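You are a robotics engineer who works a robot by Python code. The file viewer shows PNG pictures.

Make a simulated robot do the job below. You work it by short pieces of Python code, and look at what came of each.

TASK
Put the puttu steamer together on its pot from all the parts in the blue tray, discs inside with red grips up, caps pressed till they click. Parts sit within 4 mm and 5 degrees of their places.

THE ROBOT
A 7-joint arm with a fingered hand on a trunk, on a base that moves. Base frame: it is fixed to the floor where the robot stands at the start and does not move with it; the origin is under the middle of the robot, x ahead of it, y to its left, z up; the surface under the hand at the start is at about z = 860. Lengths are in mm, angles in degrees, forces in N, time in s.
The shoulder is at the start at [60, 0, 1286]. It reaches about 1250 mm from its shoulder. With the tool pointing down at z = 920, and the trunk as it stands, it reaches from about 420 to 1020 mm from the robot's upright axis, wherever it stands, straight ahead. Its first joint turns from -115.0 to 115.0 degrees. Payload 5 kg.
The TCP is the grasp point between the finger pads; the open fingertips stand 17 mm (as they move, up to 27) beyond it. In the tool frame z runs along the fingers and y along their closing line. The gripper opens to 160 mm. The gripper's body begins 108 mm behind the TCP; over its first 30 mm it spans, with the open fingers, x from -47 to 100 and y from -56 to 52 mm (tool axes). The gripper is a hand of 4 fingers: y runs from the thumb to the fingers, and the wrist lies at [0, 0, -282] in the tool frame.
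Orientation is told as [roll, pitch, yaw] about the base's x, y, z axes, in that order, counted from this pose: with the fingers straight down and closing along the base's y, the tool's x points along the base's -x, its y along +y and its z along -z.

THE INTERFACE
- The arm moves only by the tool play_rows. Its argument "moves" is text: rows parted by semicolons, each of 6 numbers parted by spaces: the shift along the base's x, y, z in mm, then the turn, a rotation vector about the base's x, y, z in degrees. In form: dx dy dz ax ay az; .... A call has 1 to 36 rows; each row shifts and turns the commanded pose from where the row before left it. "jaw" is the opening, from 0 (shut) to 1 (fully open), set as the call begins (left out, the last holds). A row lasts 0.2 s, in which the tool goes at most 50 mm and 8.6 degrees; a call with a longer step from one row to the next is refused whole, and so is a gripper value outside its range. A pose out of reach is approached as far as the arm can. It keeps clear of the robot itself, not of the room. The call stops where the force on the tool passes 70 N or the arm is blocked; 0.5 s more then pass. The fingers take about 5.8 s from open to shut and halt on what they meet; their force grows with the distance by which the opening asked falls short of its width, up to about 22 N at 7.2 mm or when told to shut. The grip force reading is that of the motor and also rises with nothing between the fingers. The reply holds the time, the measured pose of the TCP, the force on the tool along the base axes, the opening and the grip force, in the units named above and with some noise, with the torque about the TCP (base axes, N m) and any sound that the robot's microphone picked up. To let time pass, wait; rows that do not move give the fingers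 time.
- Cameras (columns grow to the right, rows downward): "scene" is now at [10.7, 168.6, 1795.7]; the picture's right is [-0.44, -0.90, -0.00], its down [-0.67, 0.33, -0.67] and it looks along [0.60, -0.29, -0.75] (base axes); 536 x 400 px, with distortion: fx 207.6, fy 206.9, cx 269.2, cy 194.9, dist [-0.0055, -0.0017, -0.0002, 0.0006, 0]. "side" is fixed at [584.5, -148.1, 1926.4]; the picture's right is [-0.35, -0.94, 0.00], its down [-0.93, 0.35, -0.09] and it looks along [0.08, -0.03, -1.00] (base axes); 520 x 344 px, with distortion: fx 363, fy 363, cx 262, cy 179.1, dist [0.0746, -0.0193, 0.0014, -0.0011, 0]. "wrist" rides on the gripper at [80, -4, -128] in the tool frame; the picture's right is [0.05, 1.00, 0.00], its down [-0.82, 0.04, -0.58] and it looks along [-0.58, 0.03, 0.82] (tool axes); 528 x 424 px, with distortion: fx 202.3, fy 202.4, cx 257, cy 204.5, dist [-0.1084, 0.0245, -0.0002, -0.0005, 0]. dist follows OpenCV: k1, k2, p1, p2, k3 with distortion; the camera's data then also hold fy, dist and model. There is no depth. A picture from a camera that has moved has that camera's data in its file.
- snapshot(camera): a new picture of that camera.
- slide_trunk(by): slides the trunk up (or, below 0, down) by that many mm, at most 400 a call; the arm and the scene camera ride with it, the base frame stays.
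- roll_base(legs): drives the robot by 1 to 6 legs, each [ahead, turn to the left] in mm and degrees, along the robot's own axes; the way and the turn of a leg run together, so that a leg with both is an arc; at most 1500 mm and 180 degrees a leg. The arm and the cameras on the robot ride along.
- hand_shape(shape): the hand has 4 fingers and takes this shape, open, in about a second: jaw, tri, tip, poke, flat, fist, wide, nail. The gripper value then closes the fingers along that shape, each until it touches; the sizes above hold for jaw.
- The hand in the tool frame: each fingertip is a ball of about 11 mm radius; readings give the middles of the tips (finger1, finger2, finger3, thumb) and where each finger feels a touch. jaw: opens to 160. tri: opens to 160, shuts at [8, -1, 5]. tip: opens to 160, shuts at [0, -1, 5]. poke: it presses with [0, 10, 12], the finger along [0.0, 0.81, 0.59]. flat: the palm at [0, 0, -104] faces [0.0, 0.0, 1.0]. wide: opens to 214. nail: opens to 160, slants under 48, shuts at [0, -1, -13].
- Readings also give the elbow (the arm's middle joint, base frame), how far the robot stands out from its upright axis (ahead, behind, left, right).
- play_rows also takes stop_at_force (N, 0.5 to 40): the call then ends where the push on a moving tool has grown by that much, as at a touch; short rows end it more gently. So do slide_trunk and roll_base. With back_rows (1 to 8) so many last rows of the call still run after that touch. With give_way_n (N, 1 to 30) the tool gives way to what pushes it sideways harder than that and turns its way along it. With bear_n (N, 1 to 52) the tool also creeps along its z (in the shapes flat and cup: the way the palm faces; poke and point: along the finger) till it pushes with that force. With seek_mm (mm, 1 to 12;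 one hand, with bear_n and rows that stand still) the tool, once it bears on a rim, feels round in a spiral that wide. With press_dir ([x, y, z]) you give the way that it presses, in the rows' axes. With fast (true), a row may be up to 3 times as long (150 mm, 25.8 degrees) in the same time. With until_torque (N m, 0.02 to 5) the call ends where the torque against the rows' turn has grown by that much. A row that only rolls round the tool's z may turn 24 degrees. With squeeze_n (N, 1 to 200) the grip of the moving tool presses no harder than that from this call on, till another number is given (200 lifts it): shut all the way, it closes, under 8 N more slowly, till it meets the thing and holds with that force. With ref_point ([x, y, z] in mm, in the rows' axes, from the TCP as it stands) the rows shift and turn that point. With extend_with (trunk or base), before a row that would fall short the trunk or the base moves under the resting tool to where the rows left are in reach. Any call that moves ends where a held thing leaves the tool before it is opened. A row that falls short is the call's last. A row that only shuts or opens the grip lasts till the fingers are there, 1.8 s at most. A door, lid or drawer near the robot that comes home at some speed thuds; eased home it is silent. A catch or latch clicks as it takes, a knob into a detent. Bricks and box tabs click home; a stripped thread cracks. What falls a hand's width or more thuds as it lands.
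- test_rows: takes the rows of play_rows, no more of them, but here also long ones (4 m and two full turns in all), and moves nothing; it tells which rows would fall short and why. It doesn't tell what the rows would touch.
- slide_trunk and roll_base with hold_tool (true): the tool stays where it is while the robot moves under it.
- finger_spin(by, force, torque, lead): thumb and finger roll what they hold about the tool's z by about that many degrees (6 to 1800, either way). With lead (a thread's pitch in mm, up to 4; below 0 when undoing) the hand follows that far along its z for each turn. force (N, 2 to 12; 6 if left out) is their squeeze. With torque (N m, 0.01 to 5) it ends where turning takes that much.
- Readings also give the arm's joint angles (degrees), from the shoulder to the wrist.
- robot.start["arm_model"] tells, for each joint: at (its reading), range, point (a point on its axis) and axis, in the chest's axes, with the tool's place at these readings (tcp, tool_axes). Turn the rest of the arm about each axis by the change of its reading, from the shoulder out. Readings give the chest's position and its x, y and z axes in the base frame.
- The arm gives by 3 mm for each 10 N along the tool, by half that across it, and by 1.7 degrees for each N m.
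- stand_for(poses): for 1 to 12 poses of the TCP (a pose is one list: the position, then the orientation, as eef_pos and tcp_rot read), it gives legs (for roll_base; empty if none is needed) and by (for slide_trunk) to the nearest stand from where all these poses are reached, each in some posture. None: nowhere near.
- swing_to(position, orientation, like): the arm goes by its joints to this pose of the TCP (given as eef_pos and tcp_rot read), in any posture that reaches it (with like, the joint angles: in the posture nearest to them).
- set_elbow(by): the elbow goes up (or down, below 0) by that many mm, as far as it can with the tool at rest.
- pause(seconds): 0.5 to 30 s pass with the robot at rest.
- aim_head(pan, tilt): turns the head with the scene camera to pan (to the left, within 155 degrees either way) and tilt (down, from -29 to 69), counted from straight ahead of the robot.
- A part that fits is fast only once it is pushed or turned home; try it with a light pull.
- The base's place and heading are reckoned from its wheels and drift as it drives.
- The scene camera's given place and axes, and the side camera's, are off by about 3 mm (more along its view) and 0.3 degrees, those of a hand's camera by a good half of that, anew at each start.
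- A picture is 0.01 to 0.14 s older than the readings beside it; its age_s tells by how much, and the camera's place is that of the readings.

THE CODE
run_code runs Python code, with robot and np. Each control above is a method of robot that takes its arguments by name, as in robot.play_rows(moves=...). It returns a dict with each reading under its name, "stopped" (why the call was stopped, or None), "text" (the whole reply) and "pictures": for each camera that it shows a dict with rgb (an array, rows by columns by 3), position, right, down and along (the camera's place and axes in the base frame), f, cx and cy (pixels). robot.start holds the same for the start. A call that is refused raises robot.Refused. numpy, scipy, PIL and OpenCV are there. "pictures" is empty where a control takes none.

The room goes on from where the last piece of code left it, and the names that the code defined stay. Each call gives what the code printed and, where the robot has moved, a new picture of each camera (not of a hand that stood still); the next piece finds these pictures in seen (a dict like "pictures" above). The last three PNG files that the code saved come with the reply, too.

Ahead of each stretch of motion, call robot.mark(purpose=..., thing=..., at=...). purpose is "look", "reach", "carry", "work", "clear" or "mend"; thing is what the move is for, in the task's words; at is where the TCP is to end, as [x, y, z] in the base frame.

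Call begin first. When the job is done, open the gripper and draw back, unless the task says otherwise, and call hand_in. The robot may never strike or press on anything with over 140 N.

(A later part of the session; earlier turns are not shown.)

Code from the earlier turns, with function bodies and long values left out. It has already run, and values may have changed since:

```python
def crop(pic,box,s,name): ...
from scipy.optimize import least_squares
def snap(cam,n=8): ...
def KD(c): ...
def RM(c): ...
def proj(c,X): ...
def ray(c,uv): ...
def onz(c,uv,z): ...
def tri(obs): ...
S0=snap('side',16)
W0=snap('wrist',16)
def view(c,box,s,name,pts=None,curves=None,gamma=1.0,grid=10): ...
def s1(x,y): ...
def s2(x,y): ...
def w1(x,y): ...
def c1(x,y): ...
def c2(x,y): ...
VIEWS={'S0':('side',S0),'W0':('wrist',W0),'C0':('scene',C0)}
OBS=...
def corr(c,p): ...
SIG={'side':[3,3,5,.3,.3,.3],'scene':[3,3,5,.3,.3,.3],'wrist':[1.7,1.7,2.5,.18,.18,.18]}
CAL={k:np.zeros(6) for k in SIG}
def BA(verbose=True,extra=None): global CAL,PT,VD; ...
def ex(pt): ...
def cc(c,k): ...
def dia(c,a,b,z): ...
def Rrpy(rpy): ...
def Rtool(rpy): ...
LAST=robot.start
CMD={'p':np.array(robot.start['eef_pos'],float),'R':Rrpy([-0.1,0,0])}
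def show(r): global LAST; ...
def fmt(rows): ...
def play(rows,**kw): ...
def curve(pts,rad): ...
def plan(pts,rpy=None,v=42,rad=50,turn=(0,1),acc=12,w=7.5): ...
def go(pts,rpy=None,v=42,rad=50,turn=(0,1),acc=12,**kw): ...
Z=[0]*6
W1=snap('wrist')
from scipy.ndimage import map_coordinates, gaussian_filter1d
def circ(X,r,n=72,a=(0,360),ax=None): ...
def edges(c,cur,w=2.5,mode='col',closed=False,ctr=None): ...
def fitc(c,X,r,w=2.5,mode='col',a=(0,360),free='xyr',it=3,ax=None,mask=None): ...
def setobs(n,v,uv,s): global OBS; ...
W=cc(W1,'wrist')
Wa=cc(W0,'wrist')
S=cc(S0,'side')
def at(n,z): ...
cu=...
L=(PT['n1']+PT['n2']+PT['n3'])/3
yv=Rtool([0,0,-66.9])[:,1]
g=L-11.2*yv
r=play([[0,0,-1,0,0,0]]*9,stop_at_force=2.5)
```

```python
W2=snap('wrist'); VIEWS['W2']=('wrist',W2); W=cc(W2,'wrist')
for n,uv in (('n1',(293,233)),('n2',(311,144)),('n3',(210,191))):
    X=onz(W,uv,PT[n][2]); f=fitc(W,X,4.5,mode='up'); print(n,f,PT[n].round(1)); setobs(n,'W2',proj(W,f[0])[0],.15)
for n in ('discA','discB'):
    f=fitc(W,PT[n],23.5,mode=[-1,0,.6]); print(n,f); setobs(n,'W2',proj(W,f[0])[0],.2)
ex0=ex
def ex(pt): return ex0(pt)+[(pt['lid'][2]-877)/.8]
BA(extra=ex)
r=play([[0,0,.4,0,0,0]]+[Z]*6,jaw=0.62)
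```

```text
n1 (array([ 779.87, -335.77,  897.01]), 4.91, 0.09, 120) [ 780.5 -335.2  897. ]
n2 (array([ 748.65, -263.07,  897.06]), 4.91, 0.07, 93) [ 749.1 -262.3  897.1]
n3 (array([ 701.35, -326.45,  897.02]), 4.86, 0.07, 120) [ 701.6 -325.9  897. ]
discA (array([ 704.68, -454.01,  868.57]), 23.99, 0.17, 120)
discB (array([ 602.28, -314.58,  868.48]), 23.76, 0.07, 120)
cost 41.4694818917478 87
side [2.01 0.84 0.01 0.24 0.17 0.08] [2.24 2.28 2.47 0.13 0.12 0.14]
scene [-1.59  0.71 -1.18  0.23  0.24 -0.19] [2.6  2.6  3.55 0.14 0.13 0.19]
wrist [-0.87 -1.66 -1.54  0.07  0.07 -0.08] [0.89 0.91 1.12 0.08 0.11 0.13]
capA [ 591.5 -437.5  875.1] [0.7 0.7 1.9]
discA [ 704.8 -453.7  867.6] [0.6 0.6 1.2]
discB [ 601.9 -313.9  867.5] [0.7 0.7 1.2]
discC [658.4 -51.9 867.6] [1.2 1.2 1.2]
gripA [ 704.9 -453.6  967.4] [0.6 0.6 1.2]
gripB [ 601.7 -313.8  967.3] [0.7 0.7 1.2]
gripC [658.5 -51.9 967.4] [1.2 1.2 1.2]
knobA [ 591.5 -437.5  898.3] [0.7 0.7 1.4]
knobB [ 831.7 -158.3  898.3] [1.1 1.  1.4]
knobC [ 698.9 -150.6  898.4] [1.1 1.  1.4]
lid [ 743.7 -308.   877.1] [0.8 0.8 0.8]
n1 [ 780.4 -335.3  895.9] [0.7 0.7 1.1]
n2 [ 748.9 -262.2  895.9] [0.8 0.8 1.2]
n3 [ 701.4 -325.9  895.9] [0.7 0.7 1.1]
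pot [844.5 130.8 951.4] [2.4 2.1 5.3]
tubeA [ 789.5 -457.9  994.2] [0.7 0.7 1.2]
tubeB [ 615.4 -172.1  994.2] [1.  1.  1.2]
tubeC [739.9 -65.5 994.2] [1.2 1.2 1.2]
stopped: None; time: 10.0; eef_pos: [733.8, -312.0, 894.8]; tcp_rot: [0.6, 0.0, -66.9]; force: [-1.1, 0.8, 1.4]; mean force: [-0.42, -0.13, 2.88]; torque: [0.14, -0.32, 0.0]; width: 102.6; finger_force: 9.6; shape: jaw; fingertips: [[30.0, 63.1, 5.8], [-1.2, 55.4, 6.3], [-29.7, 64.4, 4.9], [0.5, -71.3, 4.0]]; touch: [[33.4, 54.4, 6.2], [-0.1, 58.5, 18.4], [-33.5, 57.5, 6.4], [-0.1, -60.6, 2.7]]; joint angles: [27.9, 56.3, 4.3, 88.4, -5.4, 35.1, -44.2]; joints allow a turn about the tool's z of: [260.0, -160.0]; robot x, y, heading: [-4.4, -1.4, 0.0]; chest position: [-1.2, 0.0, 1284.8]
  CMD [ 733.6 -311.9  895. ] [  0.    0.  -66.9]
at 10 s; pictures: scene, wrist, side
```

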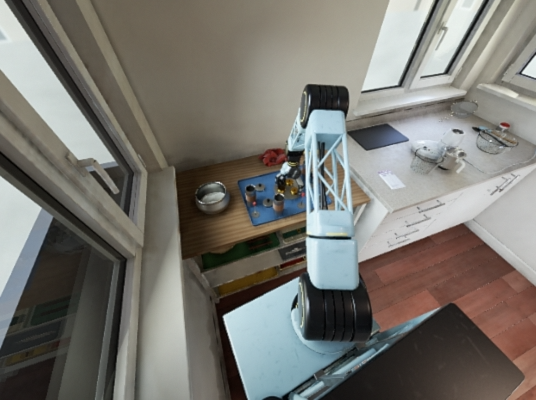

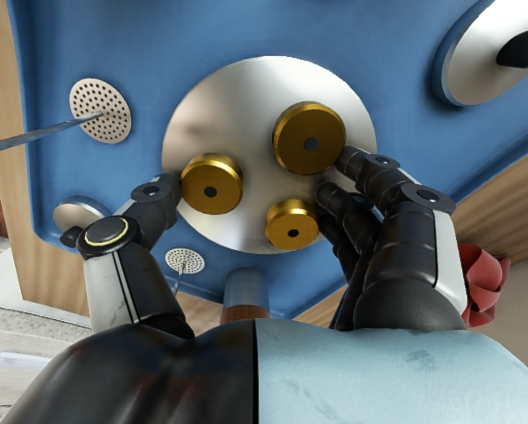

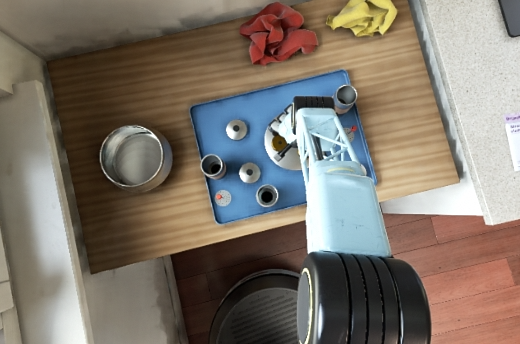

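```python
robot.mark(purpose='carry',thing='steamer lid onto the pot',at=[834,126,972])
r=go([CMD['p']+[0,0,40]],v=15,acc=5)
def totool(X,r=None):
    r=r or LAST
    return ((np.array(X)-r['eef_pos'])@Rtool(r['tcp_rot']))
def fromtool(X,r=None):
    r=r or LAST
    return np.array(X)@Rtool(r['tcp_rot']).T+r['eef_pos']
W3=snap('wrist');W=cc(W3,'wrist')
for n in ('n1','n2','n3'): print(n,fitc(W,PT[n]+[0,0,40],4.5,mode='up',w=4))
print(fitc(W,PT['lid']+[0,0,40],88.5,mode=[-1,0,.6],w=4))
```

```text
stopped: None; time: 11.6; eef_pos: [734.4, -311.5, 935.3]; tcp_rot: [0.0, 0.0, -67.0]; force: [-1.5, -0.1, -2.6]; torque: [0.04, 0.02, -0.01]; width: 102.6; finger_force: 10.5; shape: jaw; fingertips: [[30.0, 63.1, 5.8], [-1.2, 55.4, 6.3], [-30.4, 63.3, 5.9], [0.5, -71.3, 4.0]]; touch: [[32.3, 55.4, 6.3], [-1.2, 57.7, 17.2], [-33.1, 56.0, 6.0], [-0.3, -60.7, 2.6]]; joint angles: [27.7, 52.9, 4.2, 89.0, -5.5, 38.2, -44.0]; joints allow a turn about the tool's z of: [260.0, -160.0]; robot x, y, heading: [-4.4, -1.4, 0.0]; chest position: [-0.9, -0.1, 1284.8]
  CMD [ 733.6 -311.9  935. ] [  0.    0.  -66.9]
n1 (array([ 779.04, -333.28,  935.86]), 4.9, 0.1, 120)
n2 (array([ 747.8 , -260.62,  935.9 ]), 5.0, 0.07, 84)
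n3 (array([ 700.54, -324.52,  935.92]), 4.9, 0.08, 120)
(array([ 742.38, -306.71,  917.1 ]), 88.73, 0.21, 92)
at 12 s; pictures: scene, wrist, side
```

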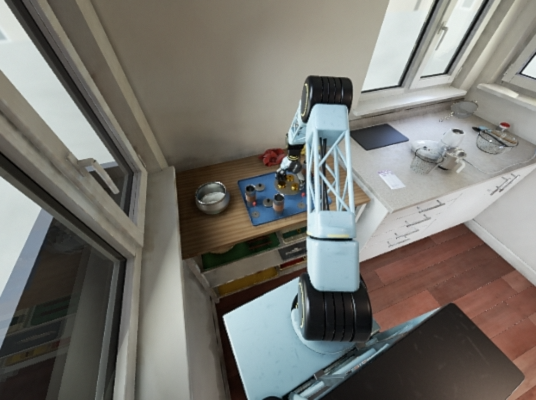

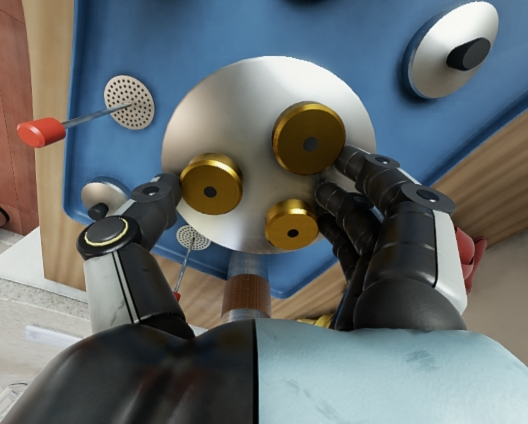

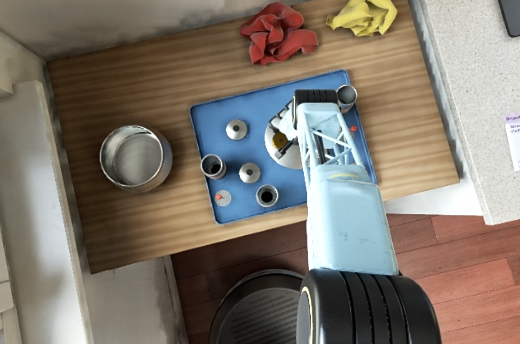

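```python
VIEWS['W3']=('wrist',W3)
for n in ('discB',):
    f=fitc(W,PT[n],23.5,mode=[-1,0,.6]); print(n,f); setobs(n,'W3',proj(W,f[0])[0],.2)
Rt=Rtool([0,0,-66.9])
fin=PT['pot']-10*Rt[:,1]
pre=fin-48*Rt[:,0]
rows=plan([[733.6,-311.9,1062],[pre[0],pre[1],1056]],v=36,rad=95,acc=8)
print(np.cumsum(rows[:,:3],0).round(0)+CMD['p'].round(0))
print(robot.test_rows(moves=fmt(rows))['text'])
r=play(rows)
W4=snap('wrist');W=cc(W4,'wrist')
view(W,(130,0,400,140),6,'a.png',curves=[circ(PT['pot'],84,120)])
```

```text
discB (array([ 601.64, -311.97,  867.5 ]), 23.85, 0.09, 120)
[[ 734. -312.  940.]
 [ 734. -312.  953.]
 [ 734. -312.  973.]
 [ 735. -308. 1001.]
 [ 739. -295. 1031.]
 [ 747. -270. 1052.]
 [ 756. -239. 1060.]
 [ 766. -206. 1060.]
 [ 776. -174. 1060.]
 [ 786. -142. 1059.]
 [ 796. -110. 1059.]
 [ 806.  -77. 1058.]
 [ 816.  -45. 1058.]
 [ 825.  -13. 1057.]
 [ 835.   20. 1057.]
 [ 843.   46. 1057.]
 [ 849.   65. 1056.]
 [ 853.   78. 1056.]
 [ 855.   83. 1056.]]
every row is in reach
fingertips at the last pose, as now bent (base frame): [[901.0, 135.0, 1050.0], [906.0, 105.0, 1050.0], [925.0, 80.0, 1050.0], [789.0, 55.0, 1052.0]]
stopped: None; time: 15.9; eef_pos: [854.2, 83.9, 1055.3]; tcp_rot: [0.0, -0.1, -67.0]; force: [-0.5, -0.7, -3.0]; torque: [-0.04, 0.06, 0.02]; width: 102.6; finger_force: 9.9; shape: jaw; fingertips: [[30.0, 63.1, 5.8], [-1.2, 55.4, 6.3], [-30.4, 63.3, 5.9], [0.5, -71.3, 4.0]]; touch: [[32.6, 55.4, 6.1], [-0.6, 57.6, 18.0], [-32.4, 56.2, 5.0], [-0.6, -61.0, 2.8]]; joint angles: [-3.0, 49.0, 4.9, 78.2, -4.7, 53.0, -14.0]; joints allow a turn about the tool's z of: [220.0, -190.0]; robot x, y, heading: [-4.4, -1.4, 0.0]; chest position: [-0.9, 0.2, 1284.8]
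  CMD [ 854.1   82.8 1056. ] [  0.    0.  -66.9]
at 16 s; pictures: scene, wrist, side, a.png
```

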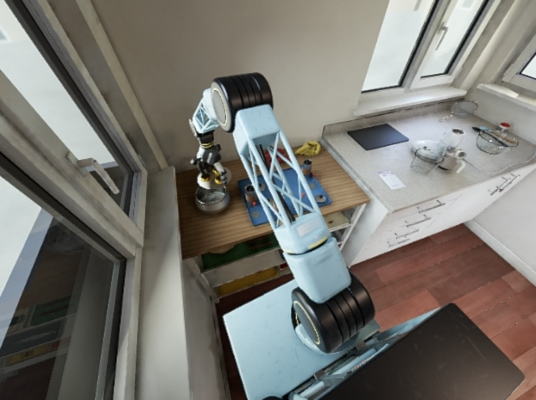

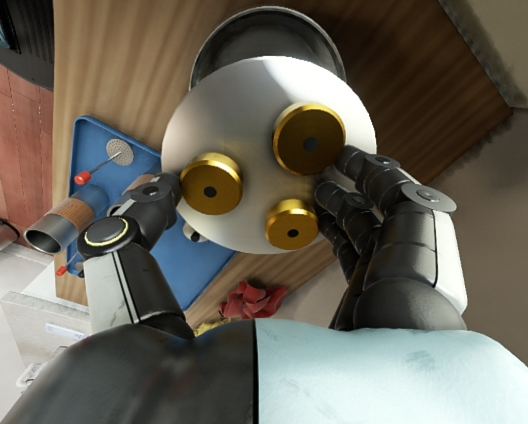

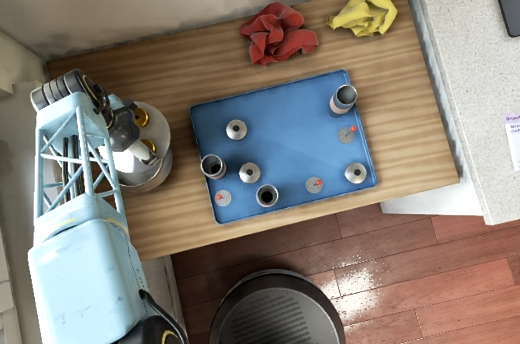

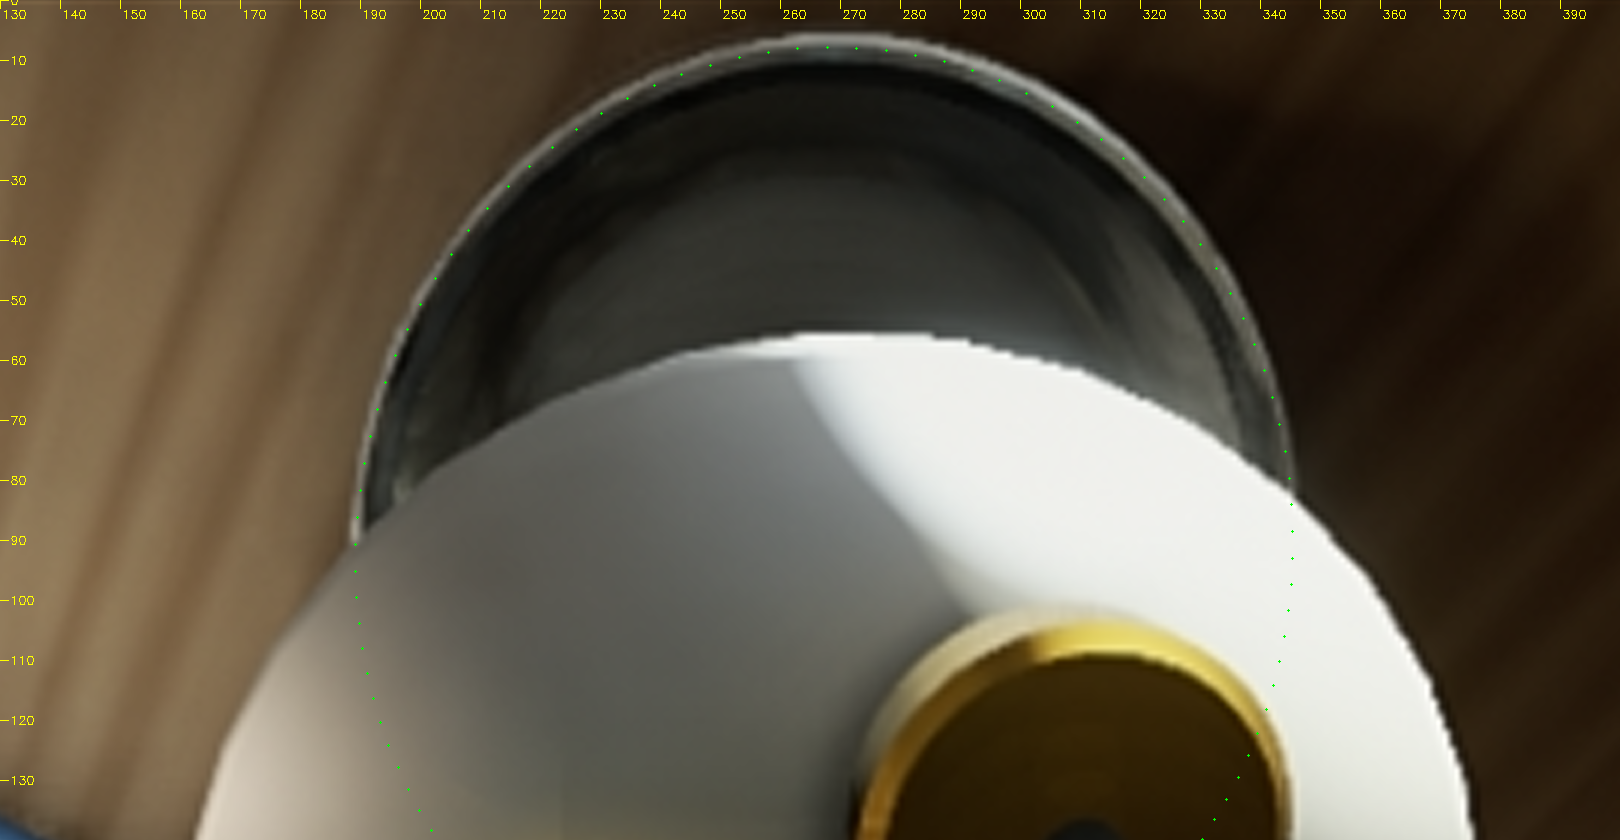

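```python
import inspect
VIEWS['W4']=('wrist',W4)
f=fitc(W,PT['pot'],85,mode='dn',a=(113-78,113+80),w=2); print('pot W4',f); setobs('pot','W4',proj(W,f[0])[0],.3); potW=f[0]
S=cc(S0,'side')
f=fitc(S,PT['pot'],85,mode='dn',w=1.5); print('pot S0',f); setobs('pot','S0',proj(S,f[0])[0],.2)
f=fitc(W,PT['discC'],23.5,mode=[-1,0,.6]); print('discC',f); setobs('discC','W4',proj(W,f[0])[0],.2)
f=fitc(W,PT['tubeB'],24.5,mode='up'); print('tubeB',f); setobs('tubeB','W4',proj(W,f[0])[0],.25)
VSIG={'wrist':np.array([.6,.6,.6,.08,.08,.08]),'scene':np.array([.3,.3,.3,.03,.03,.03]),'side':np.array([.01,.01,.01,.001,.001,.001])}
def BA(verbose=True,extra=None):
    global PT,CAL,VD
    names=sorted(set(o[0] for o in OBS)); vn=[v for v in VIEWS]
    X0=[PT[n] if n in PT else tri([(VIEWS[o[1]][1],o[2]) for o in OBS if o[0]==n])[0] for n in names]
    cams=list(SIG)
    def unpack(x):
        o=18+6*len(vn)
        return {k:x[6*i:6*i+6] for i,k in enumerate(cams)},{v:x[18+6*i:24+6*i] for i,v in enumerate(vn)},{n:x[o+3*i:o+3+3*i] for i,n in enumerate(names)}
    by={v:[o for o in OBS if o[1]==v] for v in vn}
    def res(x):
        cal,vd,pt=unpack(x); r=[]
        for v in vn:
            ob=by[v]
            if ob: r.append(((proj(corr(VIEWS[v][1],cal[VIEWS[v][0]]+vd[v]),[pt[o[0]] for o in ob])-np.array([o[2] for o in ob]))/np.array([o[3] for o in ob])[:,None]).ravel())
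        for k in cams: r.append(cal[k]/SIG[k])
        for v in vn: r.append(vd[v]/VSIG[VIEWS[v][0]])
        if extra: r.append(np.array(extra(pt)))
        return np.concatenate(r)
    s=least_squares(res,np.r_[np.zeros(18+6*len(vn)),np.ravel(X0)],x_scale='jac',max_nfev=12)
    CAL,VD,PT=unpack(s.x)
    sd=unpack(np.sqrt(np.diag(np.linalg.inv(s.jac.T@s.jac))))
    if verbose:
        print('cost',2*s.cost,len(s.fun)-len(s.x))
        for k in cams: print(k,CAL[k].round(2),sd[0][k].round(2))
        for v in vn: 
            if v[0]=='W': print(v,VD[v].round(2))
        for n in names: print(n,PT[n].round(1),sd[2][n].round(1))
BA(extra=ex)
# lid pose in this view
def cv(v): return corr(VIEWS[v][1],CAL[VIEWS[v][0]]+VD[v])
W=cv('W4')
zt=LAST['eef_pos'][2]+0.5
N=[fitc(W,onz(W,uv,zt),4.9,mode='up')[0] for uv in((293,233),(310,144),(209,191))]
print(N,np.mean(N,0),[np.linalg.norm(N[i]-N[i-1]).round(2) for i in range(3)],[np.linalg.norm(PT['n%d'%(i+1)]-PT['n%d'%((i-1)%3+1)]).round(2) for i in range(3)])
fl=fitc(W,np.mean(N,0)-[0,0,18.8],88.5,w=3,a=(30,200));print(fl,totool(fl[0]))
```

```text
pot W4 (array([844.23, 131.49, 951.37]), 85.0, 0.08, 50)
pot S0 (array([844.91, 131.2 , 951.37]), 83.87, 0.28, 120)
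discC (array([657.9 , -49.22, 867.6 ]), 23.94, 0.17, 120)
tubeB (array([ 616.61, -168.54,  994.22]), 24.21, 0.28, 120)
cost 46.745749085237264 95
side [ 1.63  0.27 -0.82  0.28  0.18  0.12] [2.23 2.19 2.29 0.12 0.12 0.1 ]
scene [-1.75  0.83 -2.05  0.23  0.27 -0.21] [2.59 2.6  3.41 0.14 0.13 0.17]
wrist [-0.71 -1.56 -1.63  0.1   0.03 -0.03] [0.96 0.96 1.18 0.08 0.1  0.1 ]
W0 [-0.25 -0.1   0.07 -0.03 -0.03 -0.02]
W1 [ 0.01 -0.44  0.1  -0.01  0.05 -0.02]
W2 [ 0.36 -0.7  -0.43 -0.05 -0.02 -0.02]
W3 [-0.12  0.71  0.29  0.05 -0.    0.03]
W4 [-0.09  0.35 -0.13  0.06  0.02  0.03]
capA [ 591.6 -437.2  874.9] [0.9 0.9 1.9]
discA [ 705.1 -453.2  867.4] [0.8 0.8 1.2]
discB [ 601.9 -313.3  867.3] [0.9 0.9 1.2]
discC [658.1 -50.9 867.4] [1.  1.1 1.2]
gripA [ 705.2 -453.1  967.2] [0.8 0.8 1.2]
gripB [ 601.8 -313.3  967.1] [0.9 0.9 1.2]
gripC [658.1 -50.9 967.3] [1.1 1.1 1.2]
knobA [ 591.6 -437.2  898.1] [0.9 0.9 1.3]
knobB [ 831.8 -157.6  898.1] [1.1 1.1 1.4]
knobC [ 698.9 -149.9  898.2] [1.1 1.1 1.4]
lid [ 743.8 -307.4  877. ] [0.9 0.9 0.8]
n1 [ 780.6 -334.7  895.7] [0.9 0.8 1.1]
n2 [ 749.1 -261.6  895.8] [0.9 0.9 1.2]
n3 [ 701.5 -325.3  895.8] [0.8 0.8 1.1]
pot [844.2 131.3 954.2] [1.2 1.2 2.5]
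tubeA [ 789.9 -457.5  993.9] [0.9 0.8 1.2]
tubeB [ 615.8 -171.5  993.8] [1.  1.1 1.2]
tubeC [740.  -64.7 993.9] [1.1 1.2 1.2]
[array([ 901.49,   60.5 , 1055.8 ]), array([ 869.63,  134.24, 1055.8 ]), array([ 821.84,   69.4 , 1055.8 ])] [ 864.32         88.04666667 1055.8       ] [np.float64(80.15), np.float64(80.33), np.float64(80.55)] [np.float64(79.6), np.float64(79.59), np.float64(79.54)]
(array([ 864.13,   88.04, 1037.  ]), 89.45, 0.13, 52) [-0.0371304  10.75824007 18.30009268]
at 16 s; pictures: none, as the robot has not moved
```

```python
r=go([[834.5,126.2,1025],[834.5,126.2,989]],v=20,rad=30,acc=6)
r=play([[0,0,-2.5,0,0,0]]*4+[[0,0,-1.2,0,0,0]]*10,stop_at_force=4)
```

```text
stopped: None; time: 18.0; eef_pos: [834.9, 126.3, 989.1]; tcp_rot: [0.0, -0.1, -67.0]; force: [0.4, -0.7, -3.7]; torque: [0.0, 0.0, 0.02]; width: 102.6; finger_force: 9.7; shape: jaw; fingertips: [[30.0, 63.1, 5.8], [-1.2, 55.4, 6.3], [-30.4, 63.3, 5.9], [0.5, -71.3, 4.0]]; touch: [[31.8, 55.5, 6.3], [-0.2, 58.7, 18.1], [-32.7, 56.2, 5.4], [0.2, -61.8, 3.1]]; joint angles: [-6.5, 52.3, 4.5, 81.4, -5.0, 46.4, -10.4]; joints allow a turn about the tool's z of: [220.0, -190.0]; robot x, y, heading: [-4.4, -1.4, 0.0]; chest position: [-0.9, 0.3, 1284.8]
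  CMD [834.5 126.2 989. ] [  0.    0.  -66.9]
stopped: stopped in row 8: the force on the tool changed by as much as was asked; the commanded pose now lies on the row's line, as far along as the tool got; time: 20.2; eef_pos: [834.9, 126.6, 976.7]; tcp_rot: [0.3, 0.1, -66.9]; force: [-0.3, -1.1, -3.3]; torque: [0.04, -0.05, -0.02]; width: 102.5; finger_force: 10.3; shape: jaw; fingertips: [[30.0, 63.1, 5.8], [-1.2, 55.4, 6.3], [-30.4, 63.3, 5.9], [0.5, -71.3, 4.0]]; touch: [[33.0, 55.2, 5.9], [-0.8, 57.6, 17.6], [-31.7, 55.9, 6.3], [-0.6, -60.8, 2.8]]; joint angles: [-6.4, 53.2, 4.5, 81.5, -5.1, 45.2, -10.4]; joints allow a turn about the tool's z of: [220.0, -190.0]; robot x, y, heading: [-4.4, -1.4, 0.0]; chest position: [-0.9, 0.3, 1284.8]; stopped in row 8: the force on the tool changed by as much as was asked; the commanded pose now lies on the row's line, as far along as the tool got
  CMD [834.9 126.6 976.7] [  0.    0.  -66.9]
at 20 s; pictures: scene, wrist, side
```

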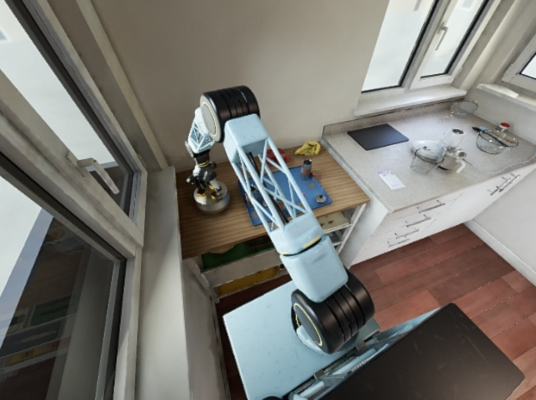

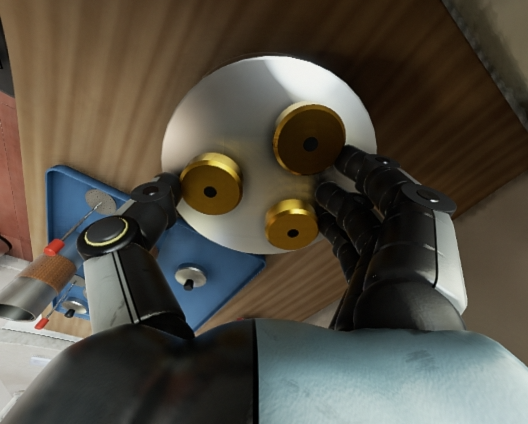

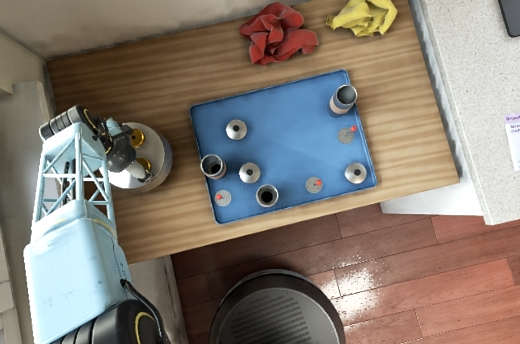

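```python
r=play([[0,0,-1,0,0,0],[0,0,-.8,0,0,0],Z,Z,Z])
if r['mean force'][2]>-1.5:
    robot.mark(purpose='clear',thing='steamer lid',at=[835,126,1030])
    r=play([[0,0,.6,0,0,0],[0,0,.6,0,0,0],Z],jaw=0.8)
```

```text
stopped: None; time: 21.2; eef_pos: [835.5, 127.1, 976.0]; tcp_rot: [0.5, -0.1, -66.9]; force: [-0.6, -0.6, 0.3]; mean force: [-0.74, -0.48, 0.31]; torque: [0.06, -0.19, -0.03]; width: 102.2; finger_force: 9.8; shape: jaw; fingertips: [[30.0, 63.1, 5.8], [-1.2, 55.4, 6.3], [-30.4, 63.3, 5.9], [0.5, -71.3, 4.0]]; touch: [[32.9, 54.5, 6.4], [-0.5, 57.8, 18.1], [-32.0, 55.6, 6.0], [0.0, -61.5, 2.9]]; joint angles: [-6.4, 53.1, 4.6, 81.8, -5.0, 44.8, -10.4]; joints allow a turn about the tool's z of: [220.0, -190.0]; robot x, y, heading: [-4.4, -1.4, 0.0]; chest position: [-1.1, 0.2, 1284.8]
  CMD [834.9 126.6 974.9] [  0.    0.  -66.9]
stopped: None; time: 23.6; eef_pos: [835.5, 127.2, 976.3]; tcp_rot: [0.4, 0.0, -66.9]; force: [-1.0, -0.5, 1.4]; torque: [0.06, 0.0, 0.04]; width: 126.9; finger_force: 2.8; shape: jaw; fingertips: [[29.7, 71.9, 6.6], [-0.1, 72.4, 6.8], [-29.1, 71.6, 6.6], [-0.3, -73.0, 5.3]]; touch: [[30.8, 77.1, 17.5], None, [-28.9, 77.3, 18.1], [0.2, -67.5, 11.6]]; joint angles: [-6.4, 53.2, 4.5, 81.6, -5.1, 45.1, -10.4]; joints allow a turn about the tool's z of: [220.0, -190.0]; robot x, y, heading: [-4.4, -1.4, 0.0]; chest position: [-1.2, 0.2, 1284.8]
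  CMD [834.9 126.6 976.1] [  0.    0.  -66.9]
at 24 s; pictures: scene, wrist, side
```

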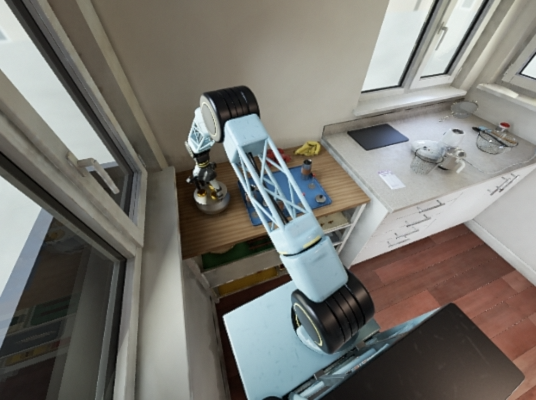

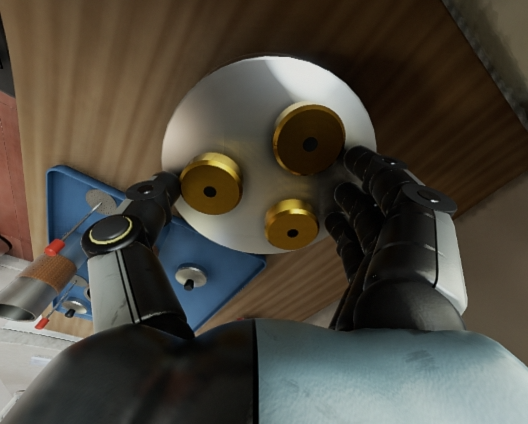

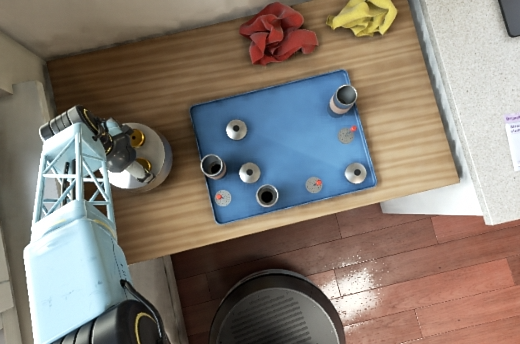

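```python
r=go([CMD['p']+[0,0,60]],v=22,acc=6)
W5=snap('wrist');W=cc(W5,'wrist');VIEWS['W5']=('wrist',W5)
sh=np.array([844.6,131.5,976.9])-(PT['n1']+PT['n2']+PT['n3'])/3
NZ={}
for n in ('n1','n2','n3'):
    f=fitc(W,PT[n]+sh,4.9,mode='up',w=4); NZ[n]=f[0]; print(n,f)
N=list(NZ.values()); print(np.mean(N,0),[np.linalg.norm(N[i]-N[i-1]).round(2) for i in range(3)])
print(fitc(W,PT['lid']+sh,88.5,w=3))
```

```text
stopped: stopped in row 3: the held thing left the tool; the commanded pose is now the measured one; time: 24.5; eef_pos: [833.6, 127.2, 994.7]; tcp_rot: [0.3, -0.1, -66.9]; force: [0.7, 0.5, -0.7]; torque: [-0.01, 0.01, 0.0]; width: 126.5; finger_force: 0.0; shape: jaw; fingertips: [[30.0, 75.1, 6.8], [0.3, 74.9, 6.2], [-30.7, 75.9, 5.9], [0.4, -76.1, 3.9]]; joint angles: [-6.4, 51.8, 4.6, 81.6, -5.0, 46.5, -10.4]; joints allow a turn about the tool's z of: [220.0, -190.0]; robot x, y, heading: [-4.4, -1.4, 0.0]; chest position: [-1.0, 0.3, 1284.8]; stopped in row 3: the held thing left the tool; the commanded pose is now the measured one
  CMD [833.6 127.2 994.7] [  0.    0.  -66.9]
n1 (array([881.57, 104.76, 976.88]), 4.8, 0.1, 120)
n2 (array([850.14, 177.71, 976.91]), 4.92, 0.07, 120)
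n3 (array([802.73, 114.28, 976.91]), 4.87, 0.08, 120)
[844.81333333 132.25       976.9       ] [np.float64(79.41), np.float64(79.43), np.float64(79.19)]
(array([845.17, 131.97, 958.21]), 88.78, 0.14, 108)
at 25 s; pictures: scene, wrist, side
```

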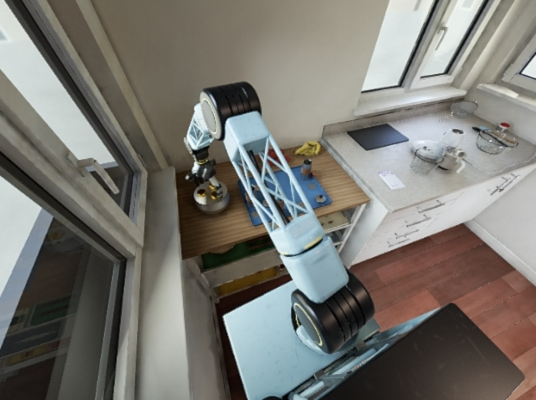

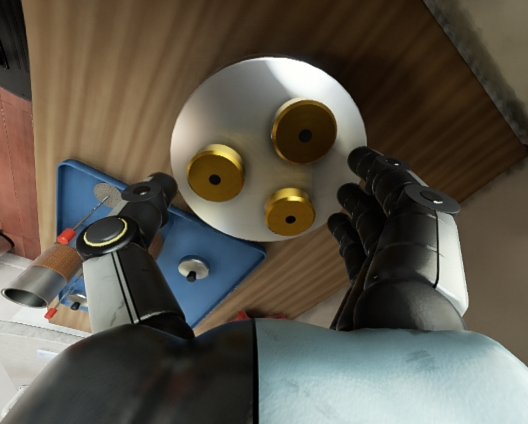

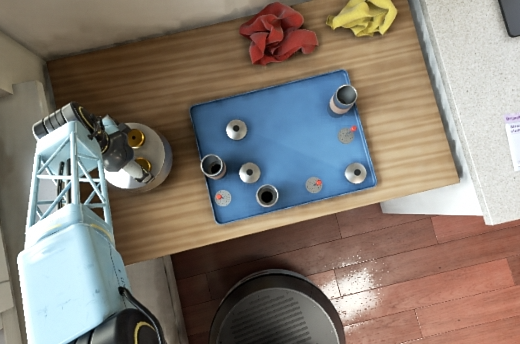

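```python
for n in NZ: setobs('p'+n,'W5',proj(W,NZ[n])[0],.15); PT['p'+n]=NZ[n]
robot.mark(purpose='reach',thing='first steamer tube',at=[741,-64,983])
g=PT['tubeC']+1*Rt[:,1]
r=go([[833.6,127.2,1055],[g[0],g[1],1062],[g[0],g[1],1025]],v=40,rad=[42,60],acc=10,jaw=0.52)
W6=snap('wrist');W=cc(W6,'wrist');VIEWS['W6']=('wrist',W6)
S6=snap('side',6);VIEWS['S6']=('side',S6);S=cc(S6,'side')
print(fitc(W,PT['tubeC'],24.8,mode='up',w=4),fitc(W,PT['tubeC'],27.5,mode='dn',w=4))
def around(c,X,h):
    p=proj(c,X)[0]; return (int(p[0]-h),int(p[1]-h),int(p[0]+h),int(p[1]+h))
view(W,around(W,PT['tubeC']-[0,0,30],70),8,'a.png',curves=[circ(PT['tubeC'],25),circ(PT['tubeC'],27.5)],gamma=.7)
view(S,around(S,PT['pot'],50),10,'b.png',pts=list(NZ.values()))
C6=snap('scene',6);C=cc(C6,'scene');view(C,around(C,PT['pot'],28),18,'c.png',pts=list(NZ.values()),curves=[circ([845,132,958],88.5)])
```

```text
stopped: None; time: 27.2; eef_pos: [741.8, -65.5, 1026.1]; tcp_rot: [0.2, 0.0, -66.9]; force: [-0.3, -0.2, 0.7]; torque: [0.01, -0.01, 0.0]; width: 82.5; finger_force: 0.0; shape: jaw; fingertips: [[30.3, 51.6, 5.7], [0.1, 51.8, 5.2], [-30.1, 52.6, 5.0], [0.5, -54.3, 3.9]]; joint angles: [9.1, 40.7, 4.8, 100.1, -4.9, 39.2, -24.8]; joints allow a turn about the tool's z of: [250.0, -190.0]; robot x, y, heading: [-4.4, -1.4, 0.0]; chest position: [-1.1, 0.1, 1284.8]
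  CMD [ 740.9  -64.3 1025. ] [  0.    0.  -66.9]
(array([738.56, -65.02, 993.93]), 23.95, 0.43, 46) (array([741.35, -65.55, 993.93]), 27.49, 0.22, 14)
at 27 s; pictures: scene, wrist, side, a.png, b.png, c.png
```

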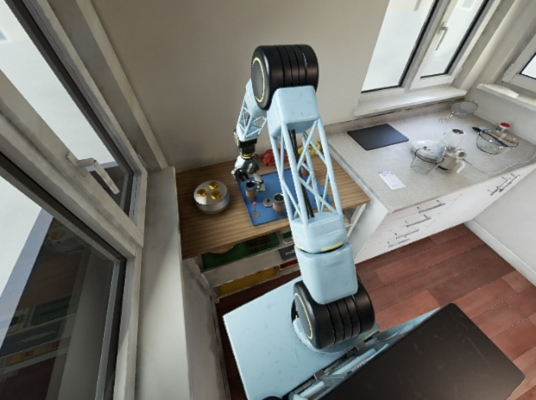

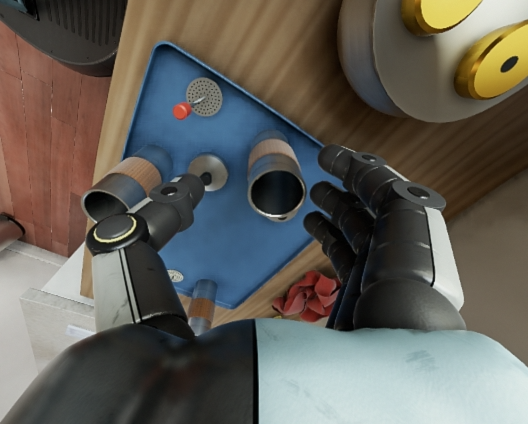

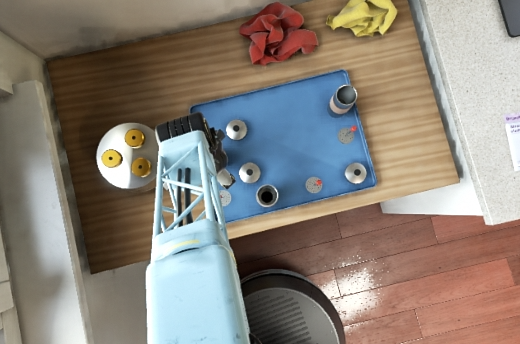

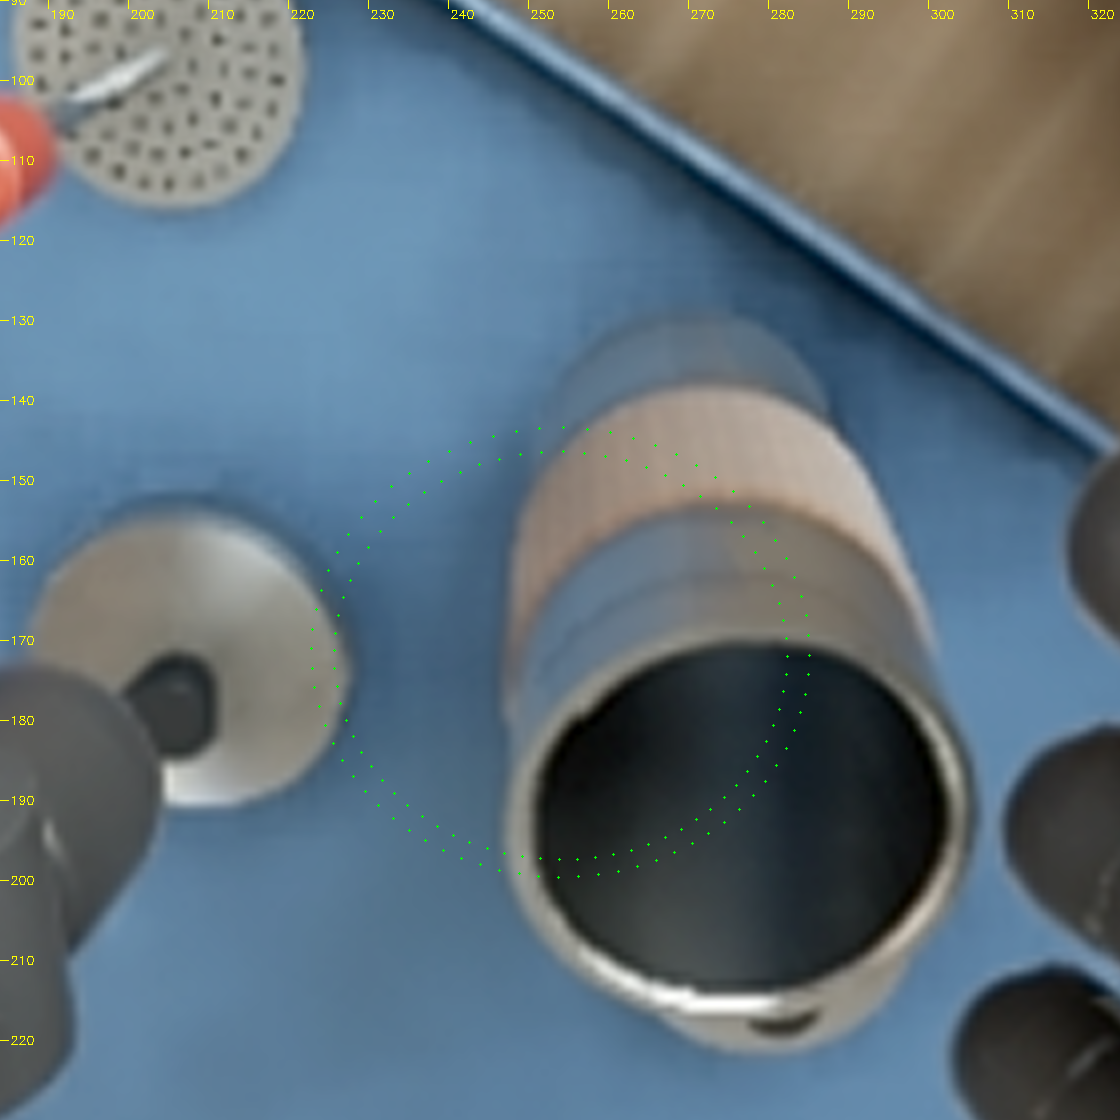

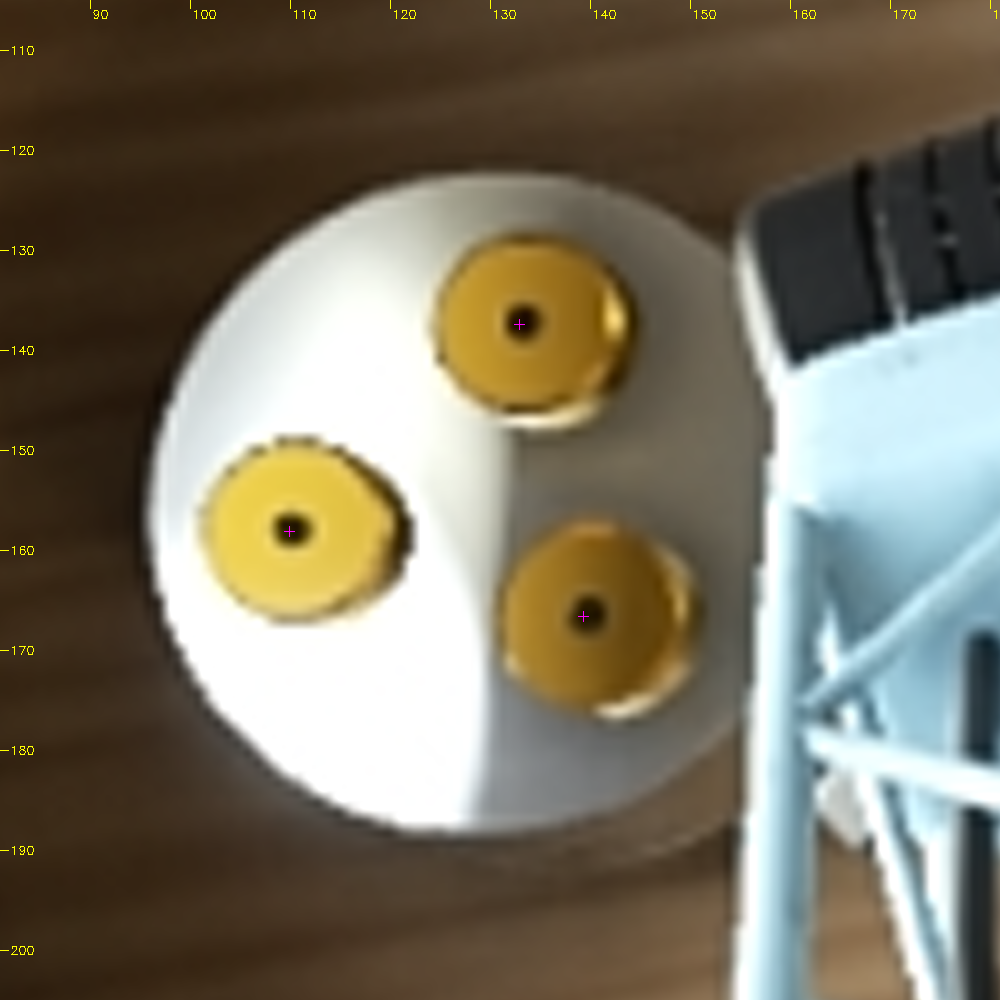

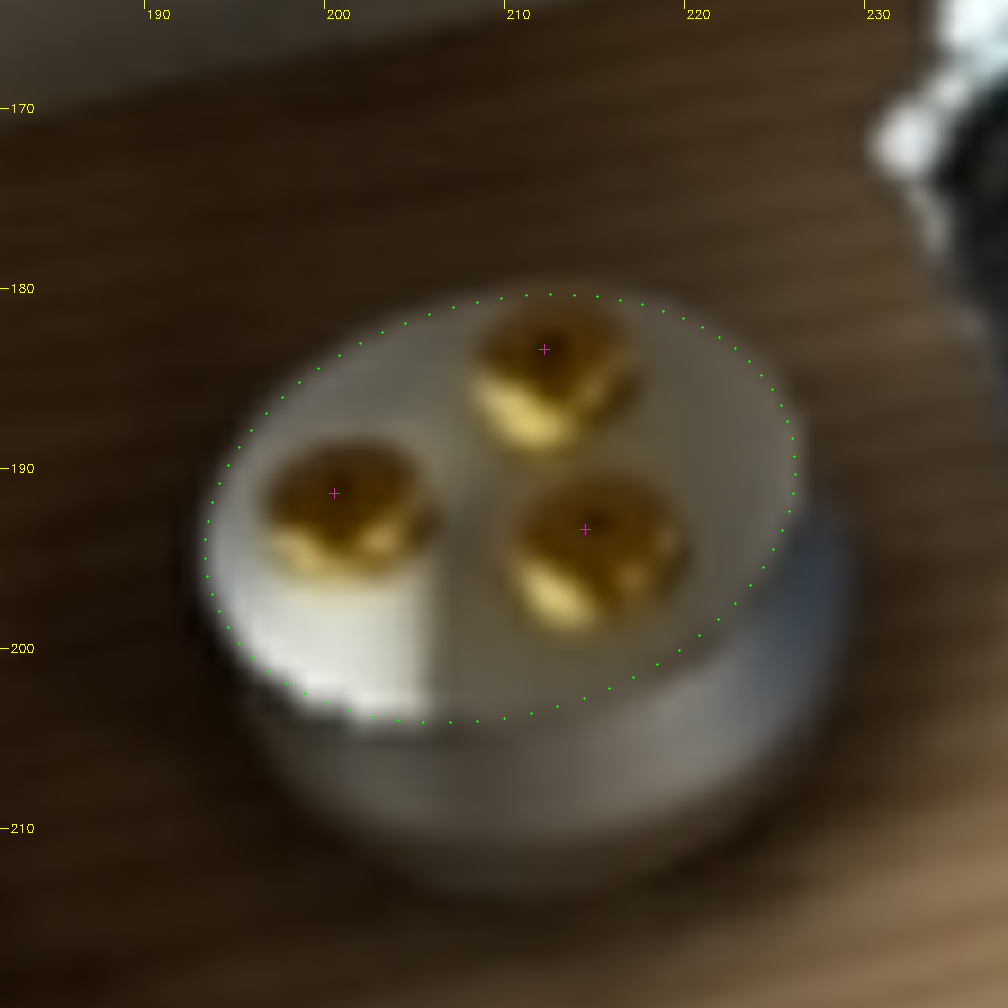

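```python
print({k:v for k,v in W6.items() if k not in('rgb','rgbf')})
print({k:v for k,v in seen['wrist'].items() if k not in('rgb','rgbf')})
print(fromtool([80,-4,-128]))
W6b=snap('wrist');print(W6b['position'],W6b['age_s'],np.abs(W6b['rgbf']-W6['rgbf']).mean())
view(cc(W6b,'wrist'),(0,0,528,424),3,'a.png',pts=[PT[k] for k in PT if k[0] in 'dgktp'],curves=[circ(at('tubeC',865),27.5)],grid=20)
view(S,(185,100,300,230),10,'b.png',pts=[PT[k] for k in PT if k[0] in 'dgkt'])
```

```text
{'position': array([ 707.4,    7.6, 1154.6]), 'right': array([0.8985, 0.4389, 0.0061]), 'down': array([ 0.3548, -0.7342,  0.5788]), 'along': array([ 0.2585, -0.5179, -0.8155]), 'f': 202.3, 'cx': 257.0, 'cy': 204.5, 'fy': 202.4, 'dist': array([-0.1084,  0.0245, -0.0002, -0.0005,  0.    ]), 'model': 'radial', 'age_s': 0.125, 'r': {'stopped': None, 'text': 'taken', 'taken': ''}}
{'position': array([ 707.4,    7.6, 1154.6]), 'right': array([0.8985, 0.4389, 0.0061]), 'down': array([ 0.3548, -0.7342,  0.5788]), 'along': array([ 0.2585, -0.5179, -0.8155]), 'f': 202.3, 'cx': 257.0, 'cy': 204.5, 'fy': 202.4, 'dist': array([-0.1084,  0.0245, -0.0002, -0.0005,  0.    ]), 'model': 'radial', 'age_s': 0.125}
[ 706.32278774    6.34108333 1154.08525757]
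[ 707.4    7.6 1154.6] 0.125 0.49096023620640367
at 27 s; pictures: a.png, b.png
```

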